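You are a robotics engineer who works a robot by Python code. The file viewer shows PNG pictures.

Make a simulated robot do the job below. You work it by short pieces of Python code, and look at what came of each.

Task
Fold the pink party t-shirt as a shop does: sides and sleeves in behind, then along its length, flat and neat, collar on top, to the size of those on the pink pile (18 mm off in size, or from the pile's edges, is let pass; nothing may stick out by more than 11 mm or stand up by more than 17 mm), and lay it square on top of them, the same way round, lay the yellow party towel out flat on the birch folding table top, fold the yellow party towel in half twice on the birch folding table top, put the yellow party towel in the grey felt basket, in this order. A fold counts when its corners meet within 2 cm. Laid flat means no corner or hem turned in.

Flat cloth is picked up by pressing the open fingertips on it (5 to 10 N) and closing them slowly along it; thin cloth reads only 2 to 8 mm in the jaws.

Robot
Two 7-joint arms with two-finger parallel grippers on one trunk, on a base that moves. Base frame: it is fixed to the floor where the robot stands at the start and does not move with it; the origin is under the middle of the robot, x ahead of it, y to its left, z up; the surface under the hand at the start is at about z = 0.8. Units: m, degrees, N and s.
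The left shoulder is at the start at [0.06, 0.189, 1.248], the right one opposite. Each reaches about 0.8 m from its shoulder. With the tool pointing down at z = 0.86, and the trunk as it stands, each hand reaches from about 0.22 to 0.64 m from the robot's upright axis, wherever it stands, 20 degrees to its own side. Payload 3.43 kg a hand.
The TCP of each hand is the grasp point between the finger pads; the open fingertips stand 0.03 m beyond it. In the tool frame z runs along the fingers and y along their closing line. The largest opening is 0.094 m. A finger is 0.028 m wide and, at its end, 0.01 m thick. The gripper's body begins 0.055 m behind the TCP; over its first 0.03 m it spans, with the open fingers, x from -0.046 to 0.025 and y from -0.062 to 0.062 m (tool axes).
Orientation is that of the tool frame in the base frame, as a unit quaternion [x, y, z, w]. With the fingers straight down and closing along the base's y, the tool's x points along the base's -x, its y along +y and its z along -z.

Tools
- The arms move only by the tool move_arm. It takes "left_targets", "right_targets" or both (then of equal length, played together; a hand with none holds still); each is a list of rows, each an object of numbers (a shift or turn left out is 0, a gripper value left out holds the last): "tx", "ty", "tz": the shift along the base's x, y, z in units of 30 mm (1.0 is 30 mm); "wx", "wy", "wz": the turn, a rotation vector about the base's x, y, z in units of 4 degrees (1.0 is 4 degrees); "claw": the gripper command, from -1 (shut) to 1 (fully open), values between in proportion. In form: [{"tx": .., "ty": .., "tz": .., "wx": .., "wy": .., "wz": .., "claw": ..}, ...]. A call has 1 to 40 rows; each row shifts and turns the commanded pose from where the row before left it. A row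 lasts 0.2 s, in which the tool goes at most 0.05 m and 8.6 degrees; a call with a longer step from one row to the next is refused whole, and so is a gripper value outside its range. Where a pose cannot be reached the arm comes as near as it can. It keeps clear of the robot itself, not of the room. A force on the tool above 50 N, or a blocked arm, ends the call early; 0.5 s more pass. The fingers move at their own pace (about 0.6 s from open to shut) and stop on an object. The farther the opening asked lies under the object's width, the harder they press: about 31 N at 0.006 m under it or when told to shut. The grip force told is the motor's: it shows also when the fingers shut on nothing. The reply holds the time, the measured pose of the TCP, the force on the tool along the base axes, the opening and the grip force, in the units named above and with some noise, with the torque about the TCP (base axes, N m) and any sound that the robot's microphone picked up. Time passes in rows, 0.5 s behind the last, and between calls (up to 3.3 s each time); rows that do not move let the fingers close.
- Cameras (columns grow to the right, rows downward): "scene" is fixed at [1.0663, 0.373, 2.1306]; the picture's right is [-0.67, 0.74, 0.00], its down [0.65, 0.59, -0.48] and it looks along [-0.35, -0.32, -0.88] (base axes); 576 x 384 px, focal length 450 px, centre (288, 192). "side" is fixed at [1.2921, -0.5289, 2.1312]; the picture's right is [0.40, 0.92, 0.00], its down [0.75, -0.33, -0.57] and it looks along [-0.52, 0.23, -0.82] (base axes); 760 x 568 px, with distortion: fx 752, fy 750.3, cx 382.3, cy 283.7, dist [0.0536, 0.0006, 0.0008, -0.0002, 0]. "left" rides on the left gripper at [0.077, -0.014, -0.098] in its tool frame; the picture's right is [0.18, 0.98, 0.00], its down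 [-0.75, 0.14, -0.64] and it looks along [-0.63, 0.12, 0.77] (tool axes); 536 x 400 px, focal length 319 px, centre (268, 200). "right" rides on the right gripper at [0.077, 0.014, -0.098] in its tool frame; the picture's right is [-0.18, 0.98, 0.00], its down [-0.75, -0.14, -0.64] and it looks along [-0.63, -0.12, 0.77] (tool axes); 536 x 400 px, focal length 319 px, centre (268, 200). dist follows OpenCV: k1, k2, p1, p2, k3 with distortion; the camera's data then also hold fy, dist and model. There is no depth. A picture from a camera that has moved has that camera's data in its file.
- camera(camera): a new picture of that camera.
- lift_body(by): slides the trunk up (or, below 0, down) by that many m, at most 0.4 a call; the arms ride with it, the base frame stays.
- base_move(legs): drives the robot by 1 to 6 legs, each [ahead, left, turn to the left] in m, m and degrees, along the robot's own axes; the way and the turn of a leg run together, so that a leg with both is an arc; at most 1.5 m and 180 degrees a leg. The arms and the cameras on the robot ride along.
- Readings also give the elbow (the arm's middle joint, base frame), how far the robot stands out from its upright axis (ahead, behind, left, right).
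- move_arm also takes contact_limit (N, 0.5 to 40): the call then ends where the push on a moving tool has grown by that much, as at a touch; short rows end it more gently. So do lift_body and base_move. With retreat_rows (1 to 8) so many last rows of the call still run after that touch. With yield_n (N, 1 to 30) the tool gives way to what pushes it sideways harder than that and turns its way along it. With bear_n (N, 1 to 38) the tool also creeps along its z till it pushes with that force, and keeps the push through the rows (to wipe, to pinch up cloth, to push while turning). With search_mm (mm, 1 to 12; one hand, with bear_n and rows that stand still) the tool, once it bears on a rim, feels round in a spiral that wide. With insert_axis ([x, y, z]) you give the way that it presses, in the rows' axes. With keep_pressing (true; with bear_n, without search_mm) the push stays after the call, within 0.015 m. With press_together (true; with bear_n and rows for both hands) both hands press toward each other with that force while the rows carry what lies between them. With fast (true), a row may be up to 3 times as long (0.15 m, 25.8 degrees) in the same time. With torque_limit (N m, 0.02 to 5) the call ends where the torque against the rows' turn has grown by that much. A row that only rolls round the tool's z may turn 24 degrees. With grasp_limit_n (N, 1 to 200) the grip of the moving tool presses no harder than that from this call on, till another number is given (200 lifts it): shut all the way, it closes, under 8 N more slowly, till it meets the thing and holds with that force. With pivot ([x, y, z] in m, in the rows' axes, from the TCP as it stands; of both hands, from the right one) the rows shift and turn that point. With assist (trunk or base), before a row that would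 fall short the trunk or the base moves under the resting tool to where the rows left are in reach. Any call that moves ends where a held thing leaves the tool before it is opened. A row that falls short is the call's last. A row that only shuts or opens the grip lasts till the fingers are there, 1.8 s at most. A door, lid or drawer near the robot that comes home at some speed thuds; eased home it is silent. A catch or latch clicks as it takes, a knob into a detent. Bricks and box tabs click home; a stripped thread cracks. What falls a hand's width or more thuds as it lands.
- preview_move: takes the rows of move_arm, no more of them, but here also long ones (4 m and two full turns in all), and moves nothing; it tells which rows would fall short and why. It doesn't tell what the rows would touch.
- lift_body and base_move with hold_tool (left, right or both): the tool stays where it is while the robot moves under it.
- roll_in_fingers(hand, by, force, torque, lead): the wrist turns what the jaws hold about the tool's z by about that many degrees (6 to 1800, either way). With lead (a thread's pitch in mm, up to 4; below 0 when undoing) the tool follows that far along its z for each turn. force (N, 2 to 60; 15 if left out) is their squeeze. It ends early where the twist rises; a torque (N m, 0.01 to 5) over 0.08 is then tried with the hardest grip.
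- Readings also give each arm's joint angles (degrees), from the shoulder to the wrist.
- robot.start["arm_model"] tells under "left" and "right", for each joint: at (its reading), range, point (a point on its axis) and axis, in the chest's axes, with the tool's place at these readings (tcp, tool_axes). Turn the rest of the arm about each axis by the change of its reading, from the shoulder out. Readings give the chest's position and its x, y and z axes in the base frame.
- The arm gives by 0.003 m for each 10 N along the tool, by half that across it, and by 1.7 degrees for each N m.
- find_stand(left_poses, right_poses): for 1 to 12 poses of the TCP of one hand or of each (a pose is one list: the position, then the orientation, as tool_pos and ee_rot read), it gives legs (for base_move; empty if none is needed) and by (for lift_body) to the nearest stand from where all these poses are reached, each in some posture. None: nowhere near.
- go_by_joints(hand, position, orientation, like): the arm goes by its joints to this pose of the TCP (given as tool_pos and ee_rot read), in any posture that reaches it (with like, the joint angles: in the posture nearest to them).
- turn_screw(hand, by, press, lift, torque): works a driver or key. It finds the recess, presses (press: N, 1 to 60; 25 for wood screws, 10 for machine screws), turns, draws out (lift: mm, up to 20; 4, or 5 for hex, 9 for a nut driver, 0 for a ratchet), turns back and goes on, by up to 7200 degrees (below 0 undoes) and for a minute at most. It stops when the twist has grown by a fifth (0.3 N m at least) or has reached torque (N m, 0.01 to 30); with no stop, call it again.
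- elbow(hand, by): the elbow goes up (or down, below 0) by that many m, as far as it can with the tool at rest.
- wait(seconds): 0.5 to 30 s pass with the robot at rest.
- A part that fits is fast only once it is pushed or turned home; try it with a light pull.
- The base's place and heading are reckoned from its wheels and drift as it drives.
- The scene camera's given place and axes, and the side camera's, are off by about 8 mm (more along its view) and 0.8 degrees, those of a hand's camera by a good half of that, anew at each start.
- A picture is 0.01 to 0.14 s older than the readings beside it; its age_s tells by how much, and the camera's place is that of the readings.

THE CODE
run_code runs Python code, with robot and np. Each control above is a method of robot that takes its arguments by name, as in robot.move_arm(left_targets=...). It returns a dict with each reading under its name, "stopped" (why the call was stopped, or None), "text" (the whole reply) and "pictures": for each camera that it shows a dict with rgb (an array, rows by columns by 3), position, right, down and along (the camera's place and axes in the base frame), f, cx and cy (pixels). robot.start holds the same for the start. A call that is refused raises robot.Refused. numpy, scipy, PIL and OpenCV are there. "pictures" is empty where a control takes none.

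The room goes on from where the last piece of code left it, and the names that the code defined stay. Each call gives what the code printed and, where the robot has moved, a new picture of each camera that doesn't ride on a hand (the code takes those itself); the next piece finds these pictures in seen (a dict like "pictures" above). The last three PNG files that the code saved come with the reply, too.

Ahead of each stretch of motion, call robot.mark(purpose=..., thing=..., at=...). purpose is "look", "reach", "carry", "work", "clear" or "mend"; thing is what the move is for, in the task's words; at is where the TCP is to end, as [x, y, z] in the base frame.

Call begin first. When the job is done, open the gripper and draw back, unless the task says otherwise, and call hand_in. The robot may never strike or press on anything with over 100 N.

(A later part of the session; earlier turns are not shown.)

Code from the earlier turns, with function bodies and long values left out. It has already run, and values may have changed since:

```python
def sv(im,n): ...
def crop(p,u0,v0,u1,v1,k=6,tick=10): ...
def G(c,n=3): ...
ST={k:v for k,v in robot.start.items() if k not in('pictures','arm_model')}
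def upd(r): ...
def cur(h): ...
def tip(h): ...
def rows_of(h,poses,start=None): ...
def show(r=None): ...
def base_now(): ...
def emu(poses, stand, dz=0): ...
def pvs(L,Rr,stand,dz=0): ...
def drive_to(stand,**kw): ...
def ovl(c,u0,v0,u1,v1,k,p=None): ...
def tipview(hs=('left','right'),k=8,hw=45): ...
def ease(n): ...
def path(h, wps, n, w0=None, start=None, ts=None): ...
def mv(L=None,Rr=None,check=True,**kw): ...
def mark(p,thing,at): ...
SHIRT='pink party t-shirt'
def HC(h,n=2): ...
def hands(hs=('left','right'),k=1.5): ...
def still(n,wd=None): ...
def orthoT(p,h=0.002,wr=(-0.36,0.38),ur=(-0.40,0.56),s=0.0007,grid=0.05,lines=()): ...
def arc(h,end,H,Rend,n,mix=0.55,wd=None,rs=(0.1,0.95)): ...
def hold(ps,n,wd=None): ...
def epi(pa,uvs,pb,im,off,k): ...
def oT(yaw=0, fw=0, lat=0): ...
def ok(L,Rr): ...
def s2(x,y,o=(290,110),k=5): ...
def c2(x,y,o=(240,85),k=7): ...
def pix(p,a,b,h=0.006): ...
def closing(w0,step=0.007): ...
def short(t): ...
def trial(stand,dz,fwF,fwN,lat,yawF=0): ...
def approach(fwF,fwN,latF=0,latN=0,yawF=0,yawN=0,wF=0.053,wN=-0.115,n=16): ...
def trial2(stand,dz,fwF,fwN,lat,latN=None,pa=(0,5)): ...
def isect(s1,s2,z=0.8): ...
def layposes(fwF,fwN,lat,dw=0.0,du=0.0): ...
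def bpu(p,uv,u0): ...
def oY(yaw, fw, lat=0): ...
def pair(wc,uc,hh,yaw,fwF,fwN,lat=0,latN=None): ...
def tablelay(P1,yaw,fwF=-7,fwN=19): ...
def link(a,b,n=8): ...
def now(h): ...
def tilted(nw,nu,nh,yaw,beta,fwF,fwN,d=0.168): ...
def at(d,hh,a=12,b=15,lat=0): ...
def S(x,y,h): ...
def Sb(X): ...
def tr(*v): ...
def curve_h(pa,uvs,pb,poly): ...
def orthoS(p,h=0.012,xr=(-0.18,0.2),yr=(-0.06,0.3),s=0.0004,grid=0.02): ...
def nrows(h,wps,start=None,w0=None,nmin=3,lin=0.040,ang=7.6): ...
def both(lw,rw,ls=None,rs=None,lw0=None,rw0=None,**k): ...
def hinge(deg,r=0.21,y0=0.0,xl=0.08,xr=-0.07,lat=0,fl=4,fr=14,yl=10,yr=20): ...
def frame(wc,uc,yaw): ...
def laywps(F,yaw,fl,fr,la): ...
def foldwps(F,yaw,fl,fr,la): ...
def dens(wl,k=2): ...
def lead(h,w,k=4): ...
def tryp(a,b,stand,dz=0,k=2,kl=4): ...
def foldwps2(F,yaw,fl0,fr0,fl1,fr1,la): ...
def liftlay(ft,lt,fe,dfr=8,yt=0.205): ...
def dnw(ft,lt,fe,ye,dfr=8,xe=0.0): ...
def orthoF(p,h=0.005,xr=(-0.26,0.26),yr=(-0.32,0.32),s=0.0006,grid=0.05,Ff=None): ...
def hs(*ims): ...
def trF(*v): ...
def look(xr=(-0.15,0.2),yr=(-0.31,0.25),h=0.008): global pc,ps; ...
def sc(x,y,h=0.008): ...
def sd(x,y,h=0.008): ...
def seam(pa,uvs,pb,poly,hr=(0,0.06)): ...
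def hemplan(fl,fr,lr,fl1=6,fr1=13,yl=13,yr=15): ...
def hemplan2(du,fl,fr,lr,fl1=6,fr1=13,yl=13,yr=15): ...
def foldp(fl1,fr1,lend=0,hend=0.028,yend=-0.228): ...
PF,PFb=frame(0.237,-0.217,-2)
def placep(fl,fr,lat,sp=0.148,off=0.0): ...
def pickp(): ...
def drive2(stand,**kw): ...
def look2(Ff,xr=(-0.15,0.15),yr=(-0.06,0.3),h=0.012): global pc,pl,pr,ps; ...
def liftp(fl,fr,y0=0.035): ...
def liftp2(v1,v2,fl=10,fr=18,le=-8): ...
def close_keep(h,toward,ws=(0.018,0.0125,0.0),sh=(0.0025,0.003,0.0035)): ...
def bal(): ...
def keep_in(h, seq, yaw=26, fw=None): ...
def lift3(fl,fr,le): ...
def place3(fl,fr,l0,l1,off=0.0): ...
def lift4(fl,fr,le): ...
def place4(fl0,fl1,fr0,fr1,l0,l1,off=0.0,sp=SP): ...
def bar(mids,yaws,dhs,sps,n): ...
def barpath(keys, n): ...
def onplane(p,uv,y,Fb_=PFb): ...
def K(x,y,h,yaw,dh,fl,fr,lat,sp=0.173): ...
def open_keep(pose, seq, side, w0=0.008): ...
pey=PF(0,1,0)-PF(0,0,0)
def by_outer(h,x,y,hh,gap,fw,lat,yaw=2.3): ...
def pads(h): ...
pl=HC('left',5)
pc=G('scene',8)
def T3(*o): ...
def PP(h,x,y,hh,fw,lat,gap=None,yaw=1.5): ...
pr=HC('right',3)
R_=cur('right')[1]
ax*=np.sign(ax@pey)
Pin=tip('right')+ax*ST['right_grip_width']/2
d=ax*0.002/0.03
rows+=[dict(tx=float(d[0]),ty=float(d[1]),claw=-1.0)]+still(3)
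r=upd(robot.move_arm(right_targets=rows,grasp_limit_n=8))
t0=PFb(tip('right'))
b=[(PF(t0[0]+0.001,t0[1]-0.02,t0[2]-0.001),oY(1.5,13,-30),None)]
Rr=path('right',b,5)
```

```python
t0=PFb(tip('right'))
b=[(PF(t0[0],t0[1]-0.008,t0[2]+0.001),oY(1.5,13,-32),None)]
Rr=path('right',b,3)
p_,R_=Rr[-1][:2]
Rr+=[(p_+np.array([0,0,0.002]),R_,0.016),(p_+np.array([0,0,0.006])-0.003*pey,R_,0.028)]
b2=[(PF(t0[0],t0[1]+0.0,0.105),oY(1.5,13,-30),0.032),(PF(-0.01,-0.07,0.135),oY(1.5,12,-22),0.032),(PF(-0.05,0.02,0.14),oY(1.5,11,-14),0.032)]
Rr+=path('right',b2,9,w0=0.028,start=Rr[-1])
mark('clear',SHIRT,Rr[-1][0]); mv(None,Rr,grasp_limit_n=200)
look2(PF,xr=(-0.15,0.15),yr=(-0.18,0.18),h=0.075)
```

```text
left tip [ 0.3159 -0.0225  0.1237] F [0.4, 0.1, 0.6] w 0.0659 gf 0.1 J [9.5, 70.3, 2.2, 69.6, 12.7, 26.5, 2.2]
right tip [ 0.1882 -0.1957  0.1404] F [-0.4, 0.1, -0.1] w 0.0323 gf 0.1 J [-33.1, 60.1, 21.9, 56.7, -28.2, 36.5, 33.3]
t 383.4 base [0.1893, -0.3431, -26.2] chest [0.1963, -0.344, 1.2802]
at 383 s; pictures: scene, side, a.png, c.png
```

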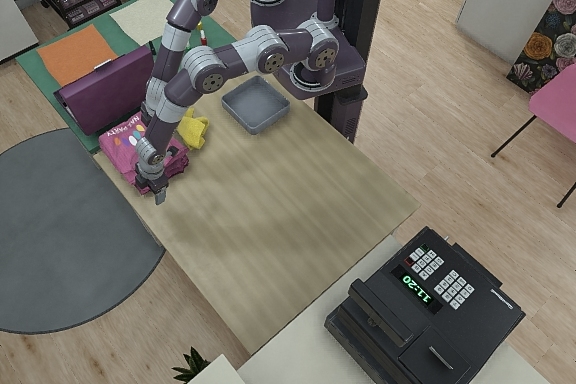

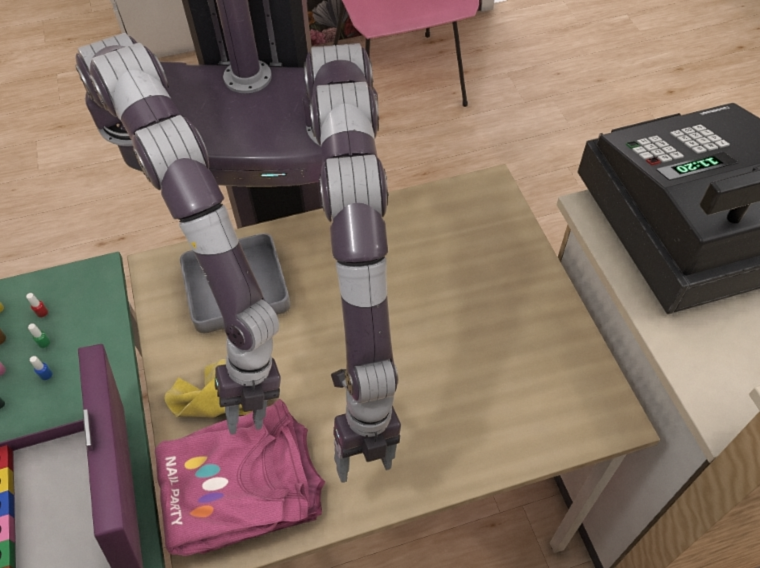

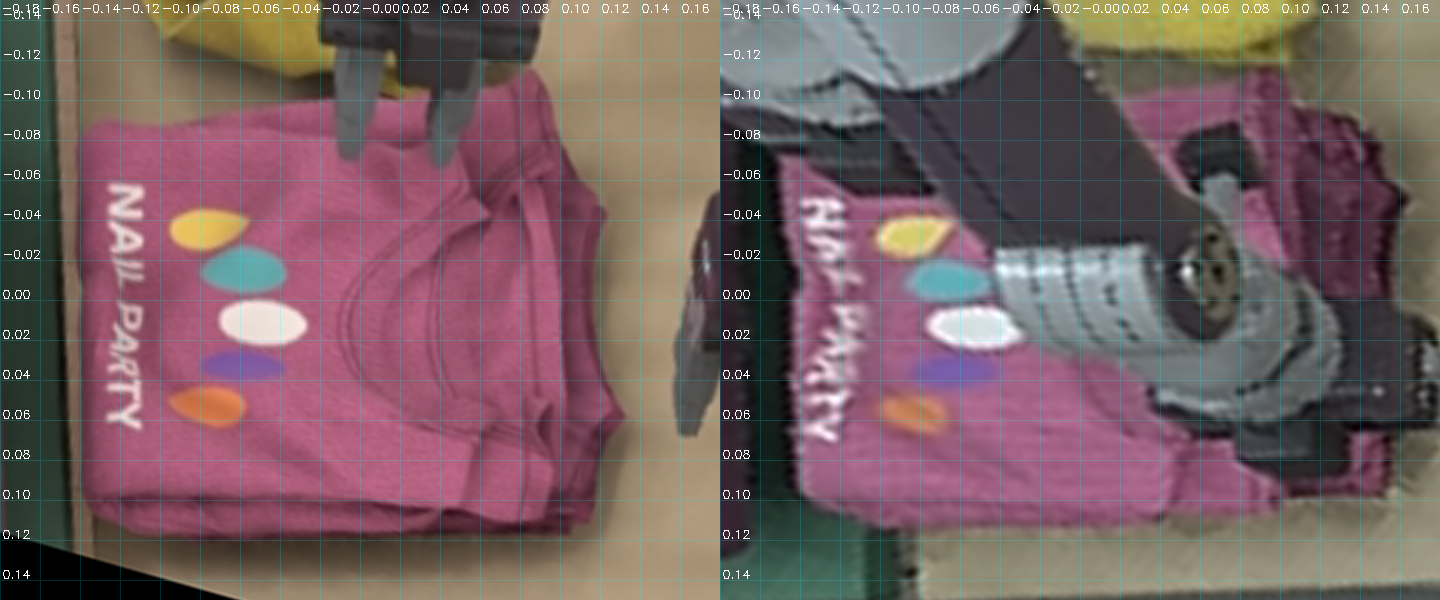

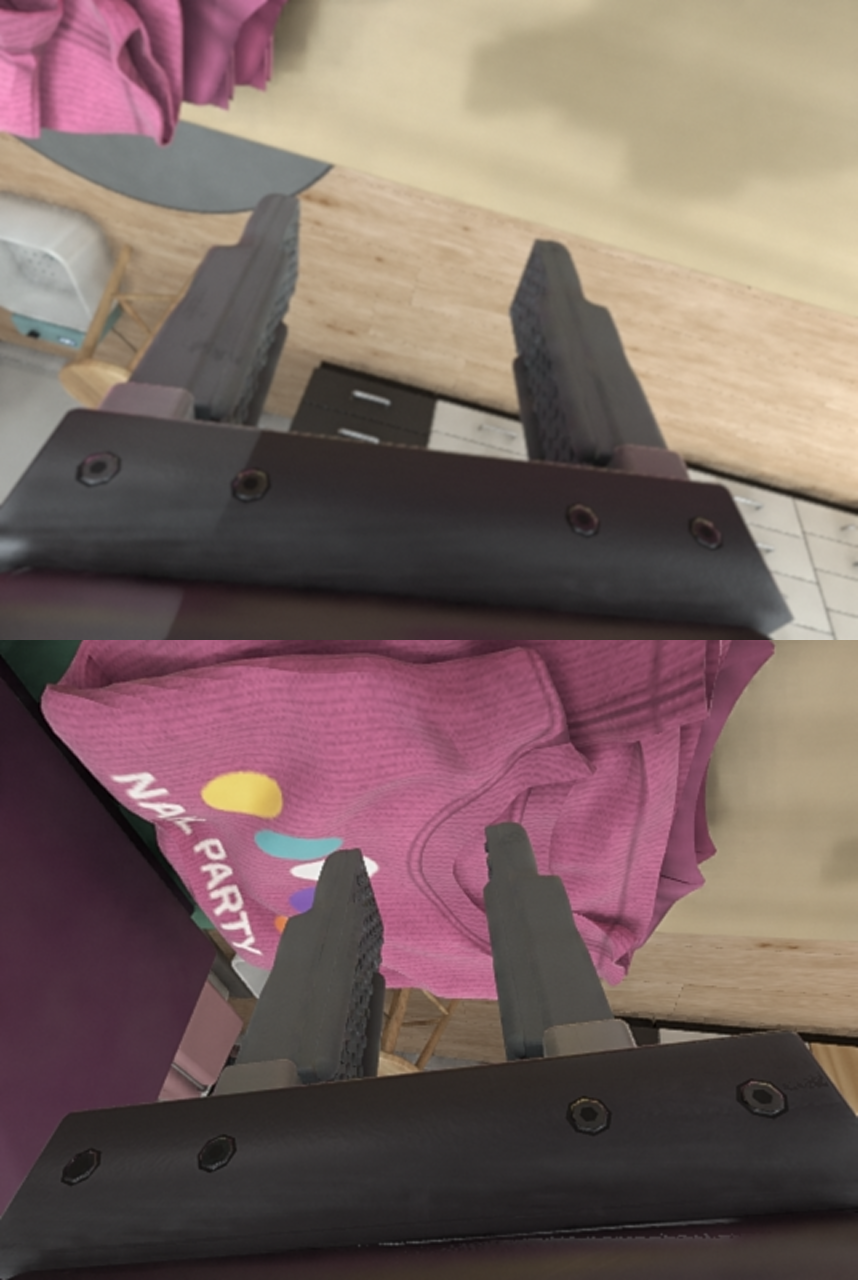

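```python
k3=dict(xr=(-0.135,0.135),yr=(-0.02,0.14),s=0.0003,grid=0.01,Ff=PF)
ps=G('side',8)
sv(hs(orthoF(pr,0.07,**k3),orthoF(ps,0.07,**k3),orthoF(pl,0.07,**k3)),'a.png')
sv(crop(pr,240,0,500,240,5),'b.png')
```

```text
at 383 s; pictures: a.png, b.png
```

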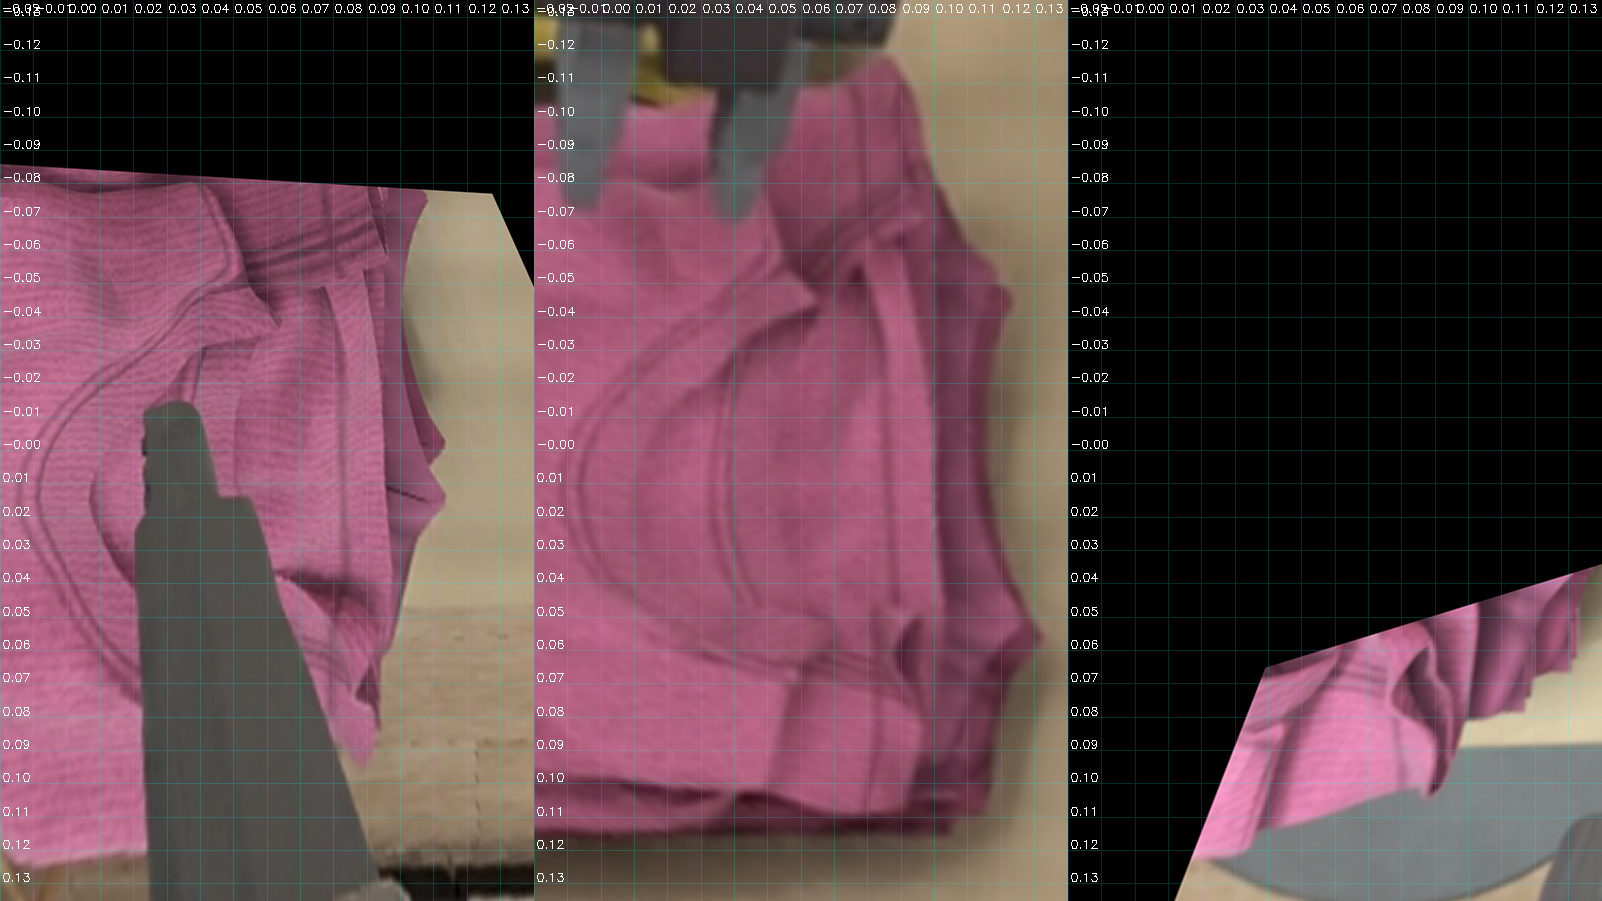

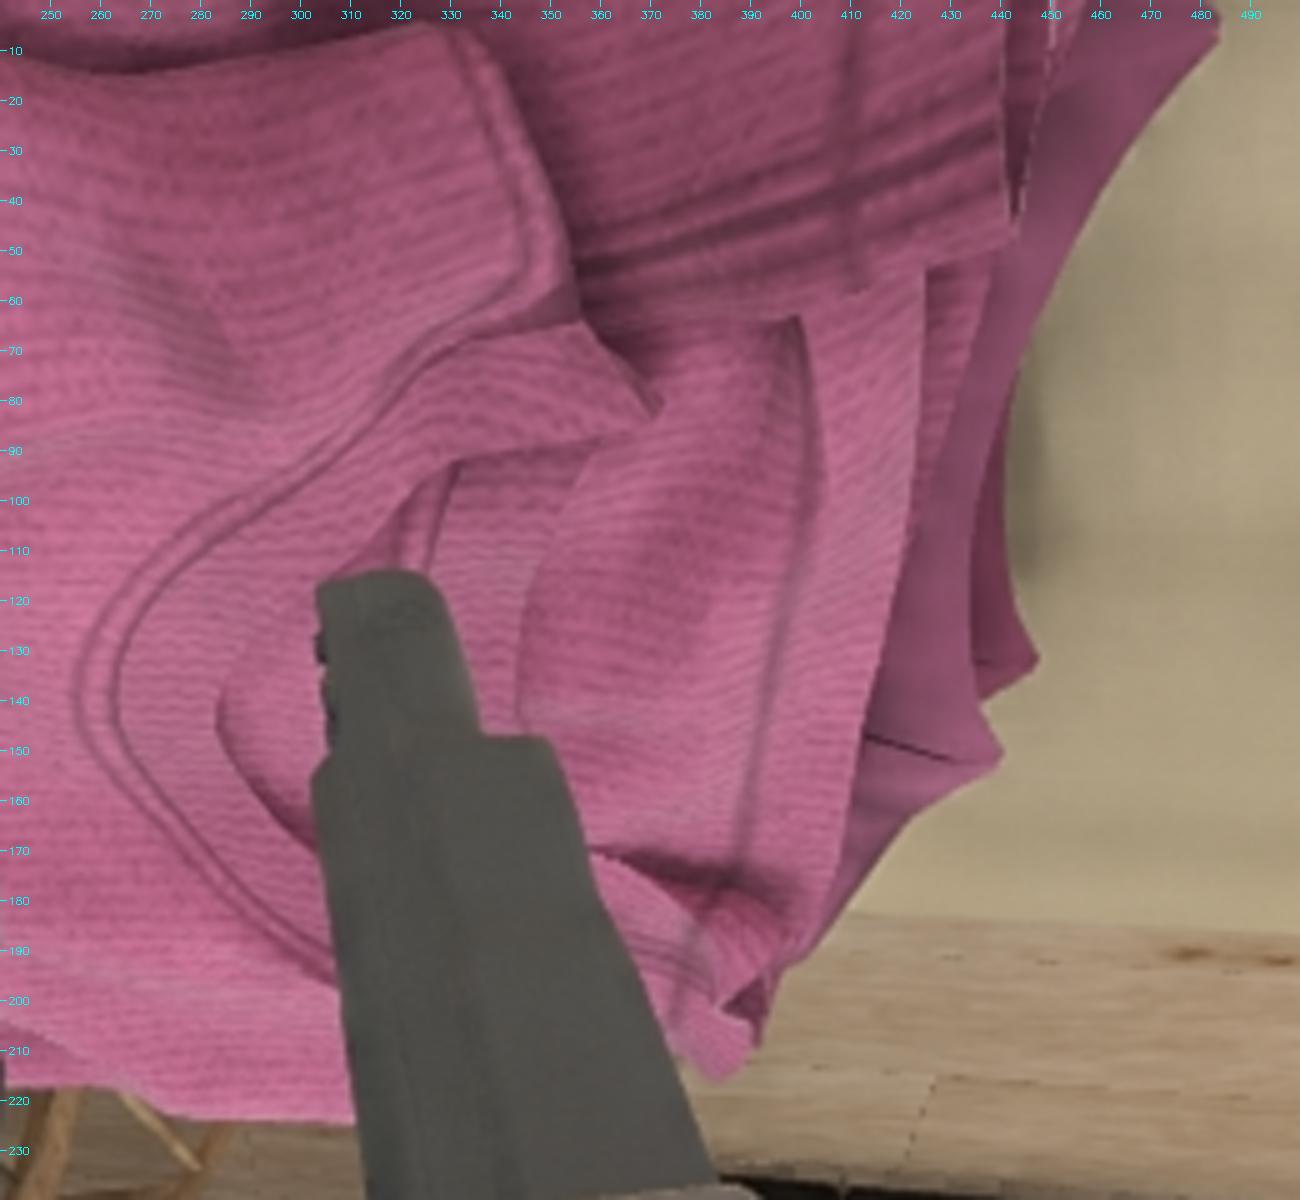

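```python
b=[PP('right',-0.078,0.068,0.105,8,-4,0.012),PP('right',-0.083,0.076,0.070,6,0,0.0)]
a=[PP('left',0.088,0.11,0.115,10,-4,0.012),PP('left',0.088,0.08,0.10,10,-2,0.0)]
L,Rr=both(a,b,lin=0.03); mark('mend',SHIRT,b[-1][0]); mv(L,Rr)
pex=PF(1,0,0)-PF(0,0,0)
def drag(v,n): d=np.asarray(v)/n/0.03; return [dict(tx=float(d[0]),ty=float(d[1])) for i in range(n)]
r=upd(robot.move_arm(right_targets=still(4)+drag(0.028*pex+0.002*pey,6),bear_n=2.5)); show(r)
print(pads('right'))
look2(PF,xr=(-0.15,0.15),yr=(-0.18,0.18),h=0.07)
```

```text
left tip [ 0.328  -0.1401  0.1034] F [0.4, 0.2, 0.8] w 0.0 gf 24.0 J [-4.7, 90.0, -6.9, 41.9, -3.9, 45.3, 29.2]
right tip [ 0.1568 -0.1383  0.0674] F [-0.1, -0.2, 0.1] w 0.0 gf 24.6 J [-33.1, 69.3, 20.5, 54.1, -1.7, 30.2, 12.9]
t 385.1 base [0.1893, -0.3431, -26.2] chest [0.1962, -0.3445, 1.2802]
left tip [ 0.328  -0.1401  0.1035] F [1.1, -0.3, 0.4] w 0.0 gf 24.4 J [-4.7, 90.0, -6.9, 41.8, -3.9, 45.3, 29.2]
right tip [ 0.1848 -0.1378  0.0629] F [-1.8, 0.7, 1.9] w 0.0 gf 24.7 J [-32.5, 77.7, 14.3, 44.9, -1.3, 37.2, 11.8]
t 387.5 base [0.1893, -0.3431, -26.2] chest [0.196, -0.3444, 1.2802]
(array([-0.055 ,  0.0774,  0.0629]), array([-0.055 ,  0.0774,  0.0629]))
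at 388 s; pictures: scene, side, a.png, c.png
```

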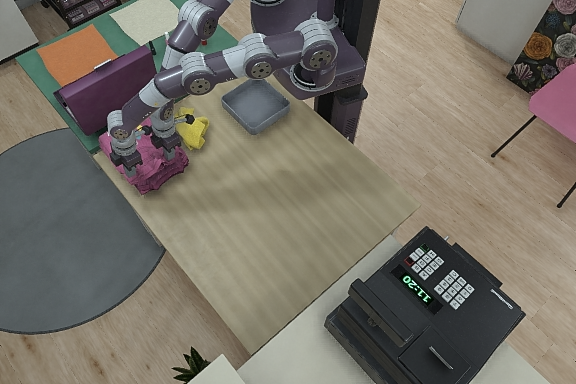

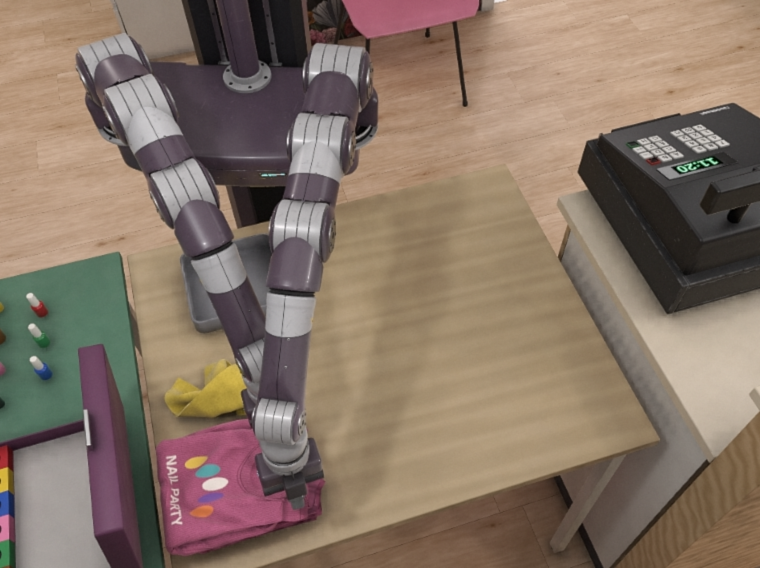

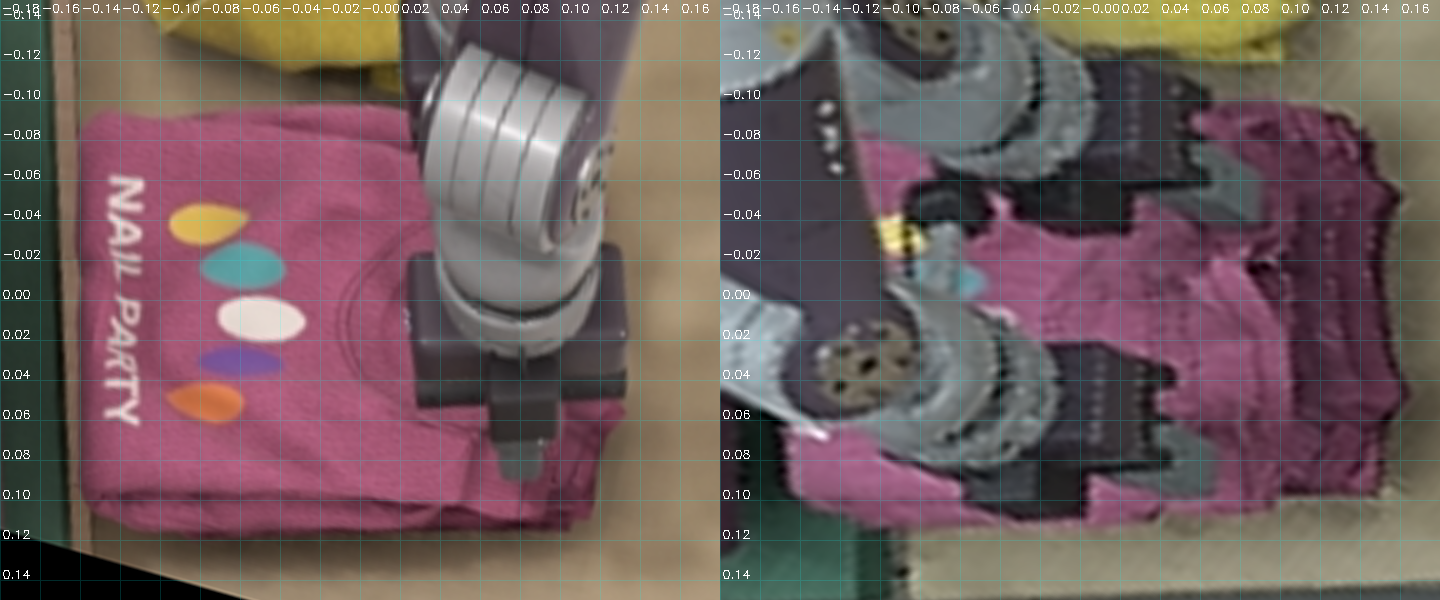

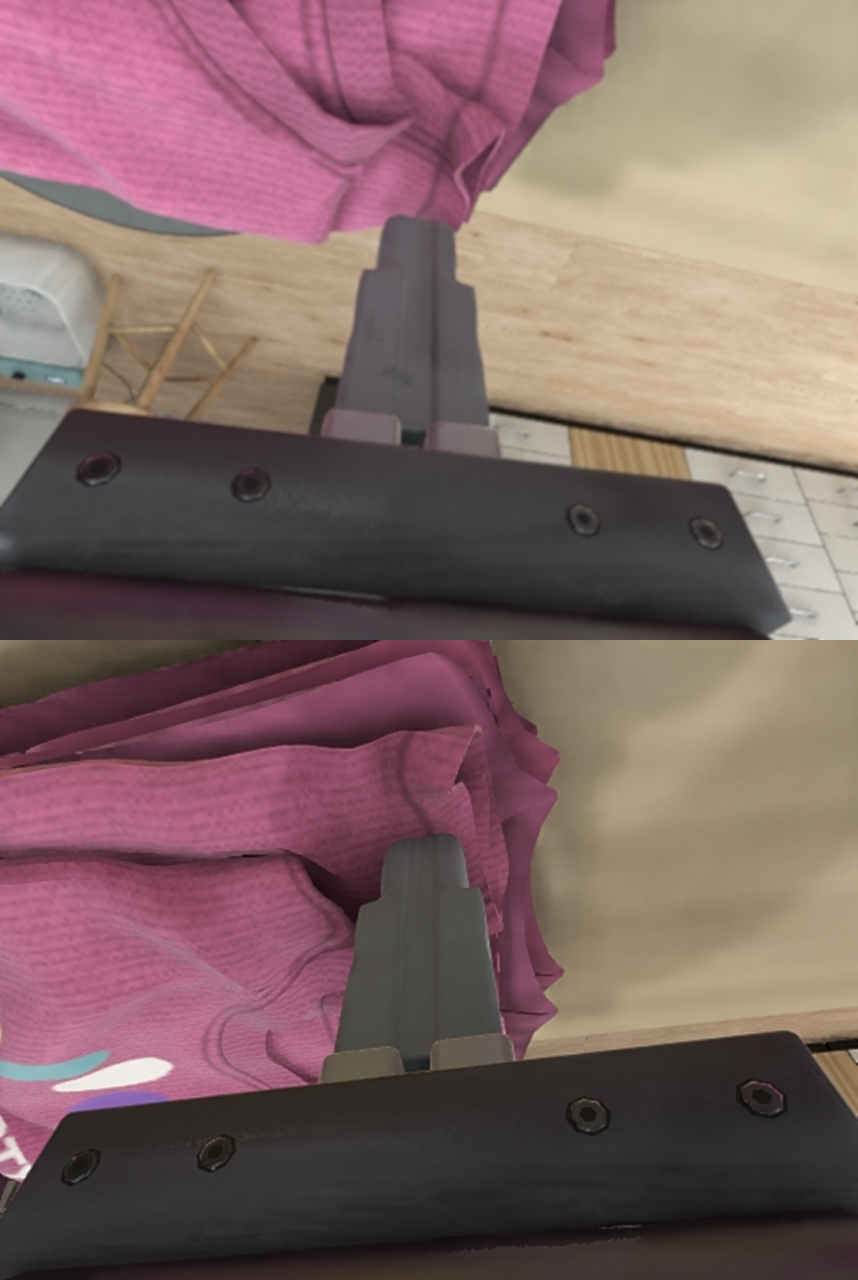

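```python
b=[PP('right',-0.056,0.077,0.085,6,0,0.0),PP('right',-0.075,0.055,0.112,8,-2,0.034)]
mark('mend',SHIRT,b[-1][0]); mv(None,path('right',b,5,w0=0.0))
look2(PF,xr=(-0.15,0.15),yr=(-0.18,0.18),h=0.07)
sv(hs(orthoF(pr,0.07,**k3),orthoF(pc,0.07,**k3),orthoF(pl,0.07,**k3)),'b.png')
```

```text
left tip [ 0.3276 -0.1402  0.1028] F [0.5, -0.1, 0.4] w 0.0 gf 24.2 J [-4.7, 89.6, -6.6, 42.5, -4.0, 44.7, 29.0]
right tip [ 0.1643 -0.1594  0.1087] F [0.0, 0.0, 0.1] w 0.0337 gf 0.1 J [-31.9, 61.1, 22.3, 59.7, -7.1, 29.3, 16.2]
t 389.2 base [0.1893, -0.3431, -26.2] chest [0.1965, -0.3445, 1.2802]
at 389 s; pictures: scene, side, a.png, c.png, b.png
```

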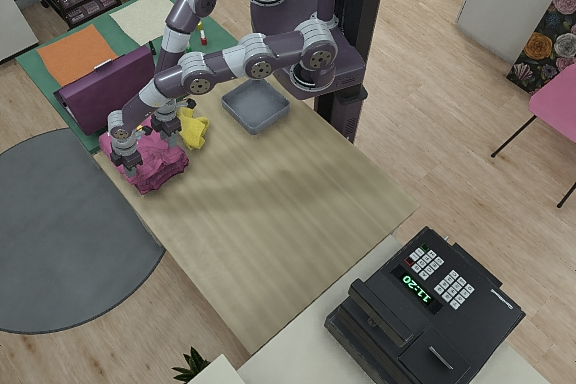

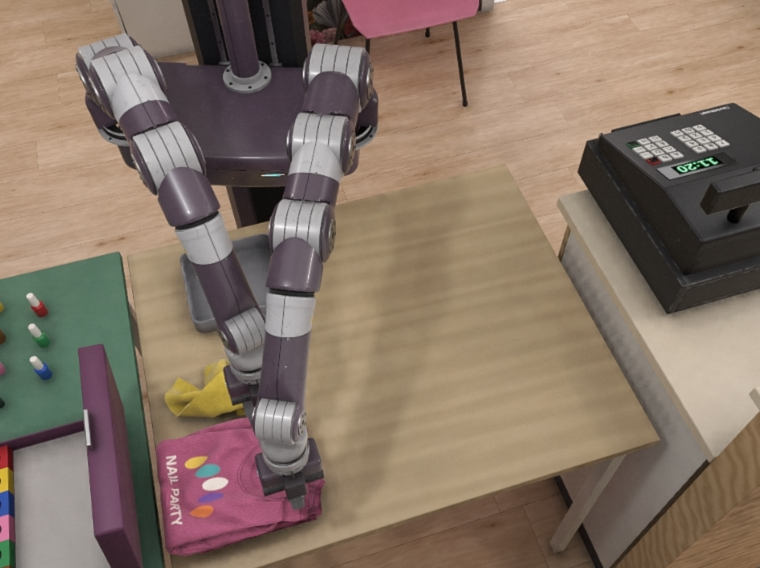

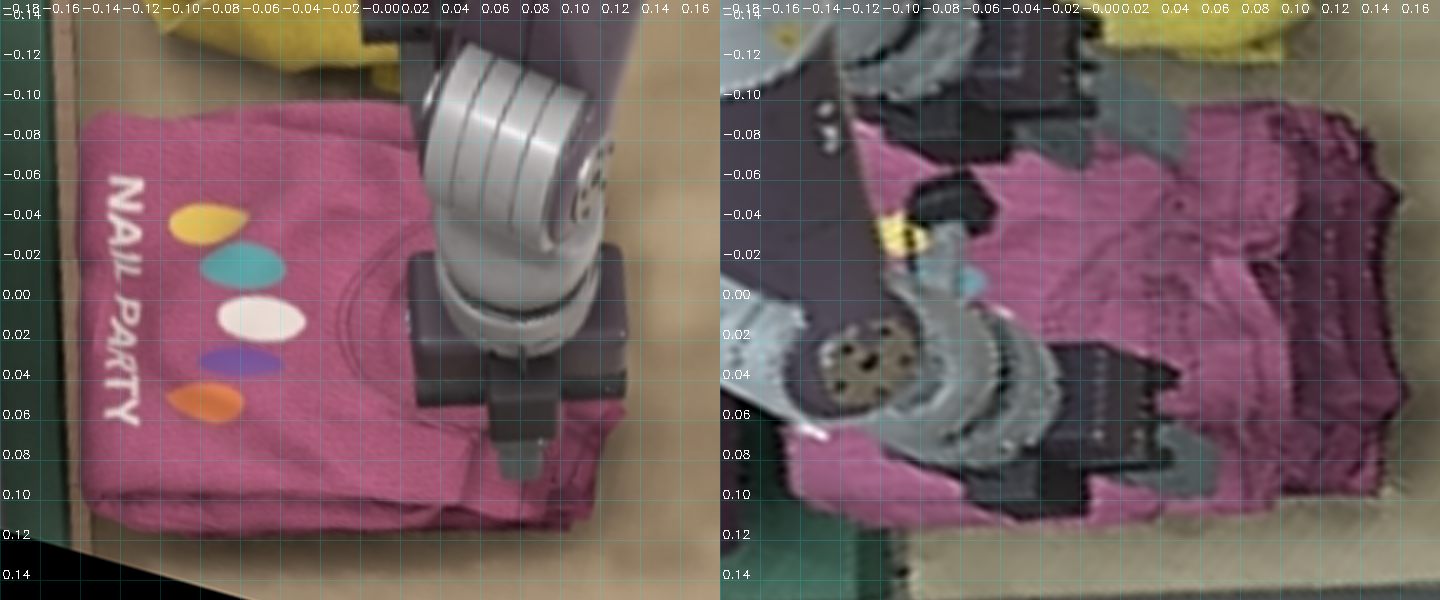

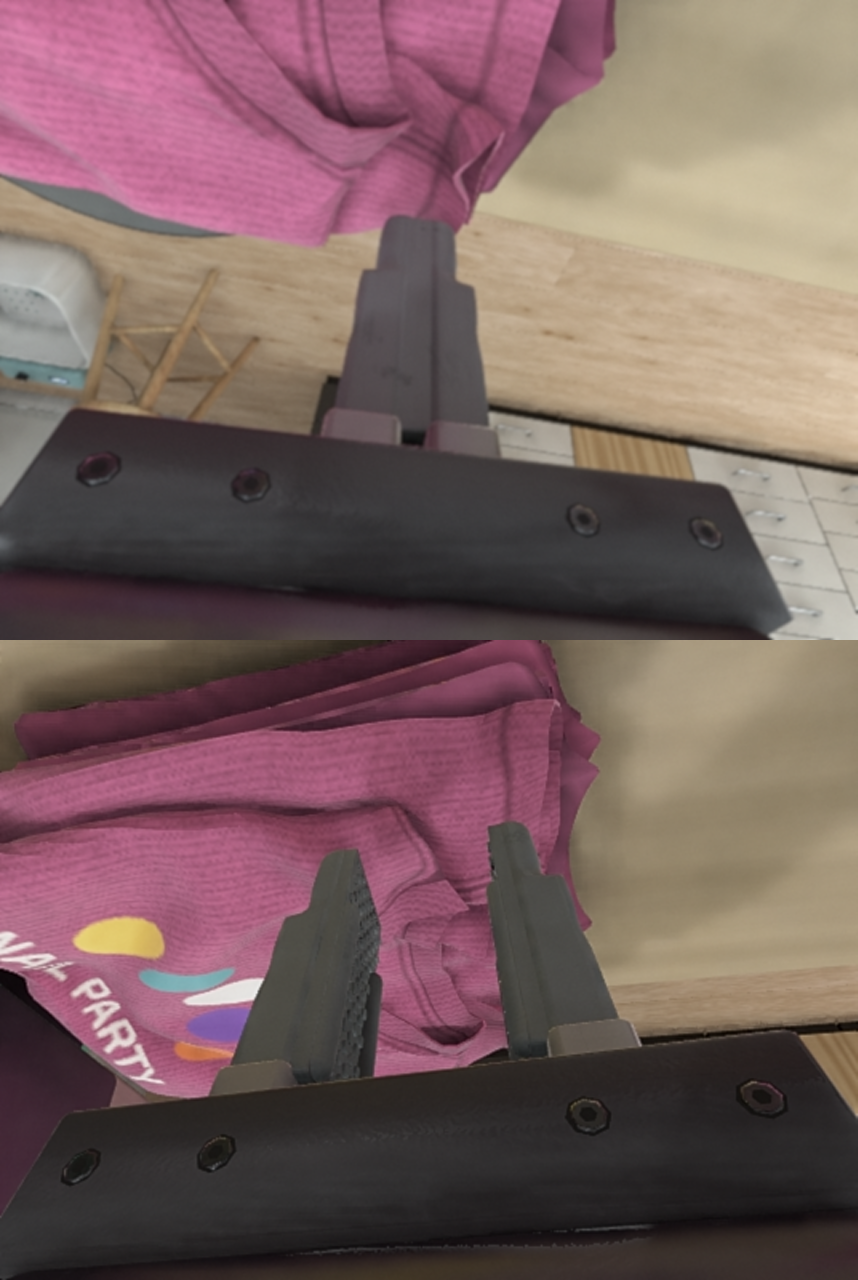

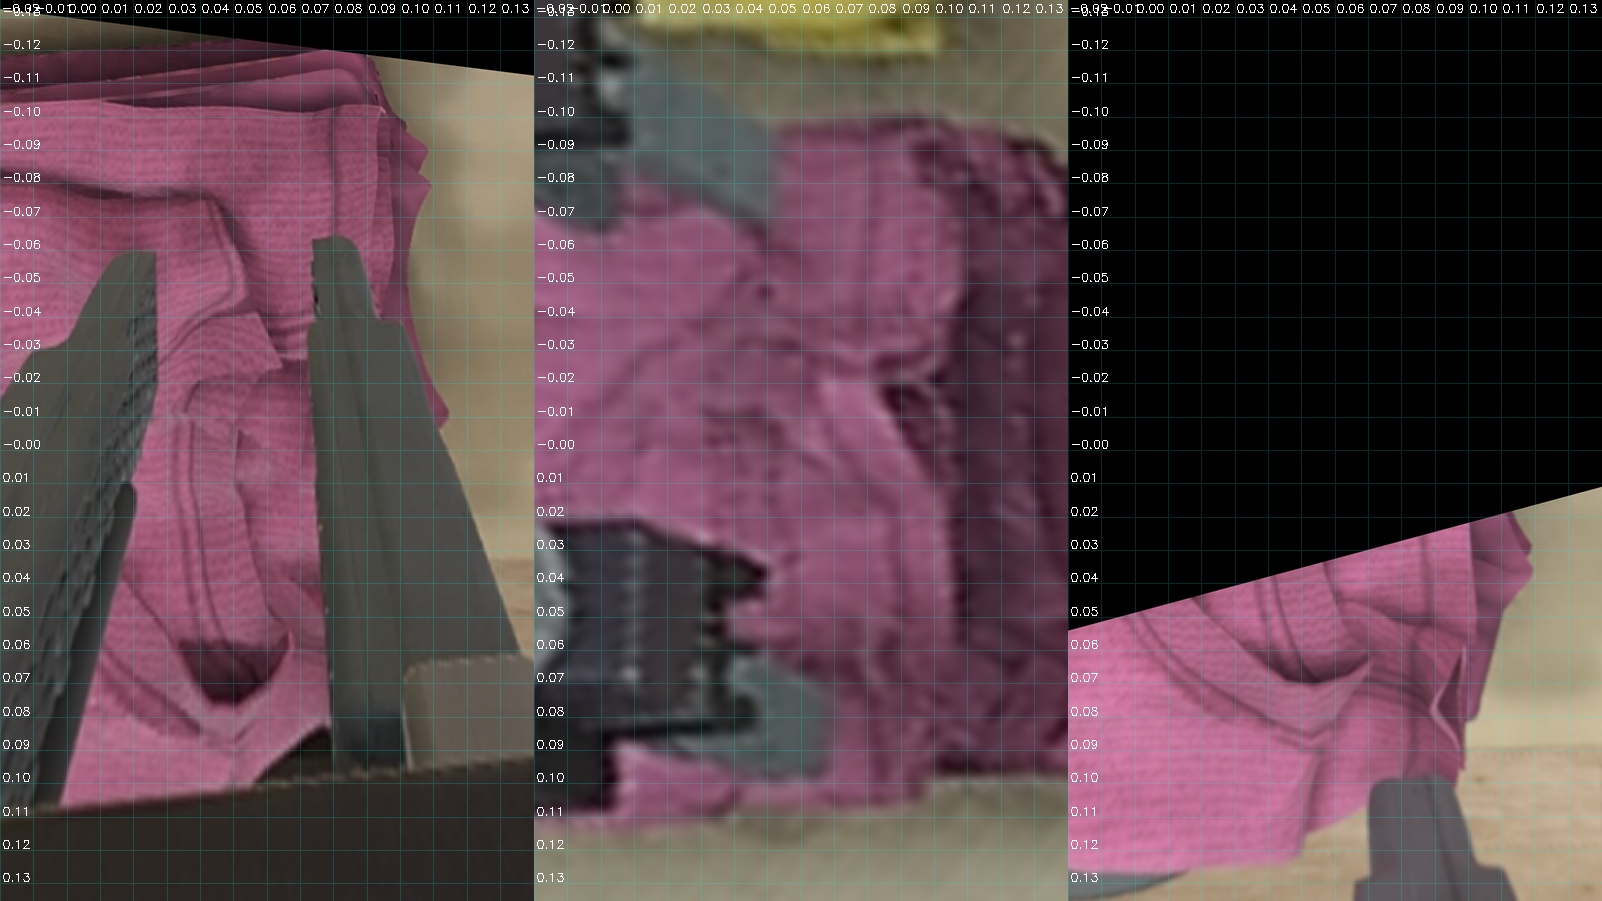

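```python
a=[PP('left',0.085,0.076,0.068,9,0,None)]
L=path('left',a,4); L2=path('left',[PP('left',0.062,0.077,0.060,9,0,None)],4,start=L[-1])
print(ok(L+L2,None))
mark('mend',SHIRT,L2[-1][0]); mv(L,None)
r=upd(robot.move_arm(left_targets=still(4)+drag(-0.022*pex+0.001*pey,5),bear_n=2.5)); show(r)
print(pads('left'))
t0=PFb(tip('left'))
a=[(PF(t0[0],t0[1],t0[2]+0.022),oY(1.5,9,0),0.0),PP('left',0.085,0.055,0.112,11,-2,0.034)]
mv(path('left',a,5,w0=0.0),None)
look2(PF,xr=(-0.15,0.15),yr=(-0.18,0.18),h=0.07)
sv(hs(orthoF(pr,0.078,**k3),orthoF(ps,0.078,**k3),orthoF(pl,0.078,**k3)),'b.png')
```

```text
(True, 'every row is in reach')
left tip [ 0.3251 -0.1446  0.0717] F [0.4, -0.3, 1.8] w 0.0 gf 24.2 J [-5.7, 100.5, -10.3, 28.8, -5.3, 53.1, 30.2]
right tip [ 0.164  -0.1594  0.1086] F [-0.1, 0.2, -0.1] w 0.0337 gf 0.0 J [-31.9, 59.9, 22.3, 60.4, -6.9, 29.8, 16.1]
t 390.8 base [0.1893, -0.3431, -26.2] chest [0.1958, -0.3446, 1.2721]
left tip [ 0.3032 -0.1405  0.0704] F [7.8, -2.0, 1.6] w 0.0 gf 24.0 J [-6.3, 88.6, -3.6, 45.6, -6.4, 41.8, 32.6]
right tip [ 0.1637 -0.1591  0.1101] F [-4.9, 0.7, 3.0] w 0.0337 gf 0.0 J [-32.0, 59.1, 23.0, 61.2, -7.6, 28.5, 16.8]
t 393.1 base [0.1893, -0.3431, -26.2] chest [0.1956, -0.3445, 1.2722]
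(array([0.0635, 0.0787, 0.0704]), array([0.0635, 0.0787, 0.0704]))
left tip [ 0.3265 -0.1647  0.1053] F [10.3, 4.2, -16.8] w 0.034 gf 0.0 J [-7.1, 85.8, -4.2, 45.3, -5.6, 40.0, 31.1]
right tip [ 0.1666 -0.1595  0.1166] F [-10.1, -4.5, 17.3] w 0.0337 gf 0.0 J [-31.8, 57.2, 23.9, 62.7, -7.5, 26.3, 17.2]
t 394.5 base [0.1893, -0.3431, -26.2] chest [0.196, -0.3447, 1.2721]
at 395 s; pictures: scene, side, a.png, c.png, b.png
```

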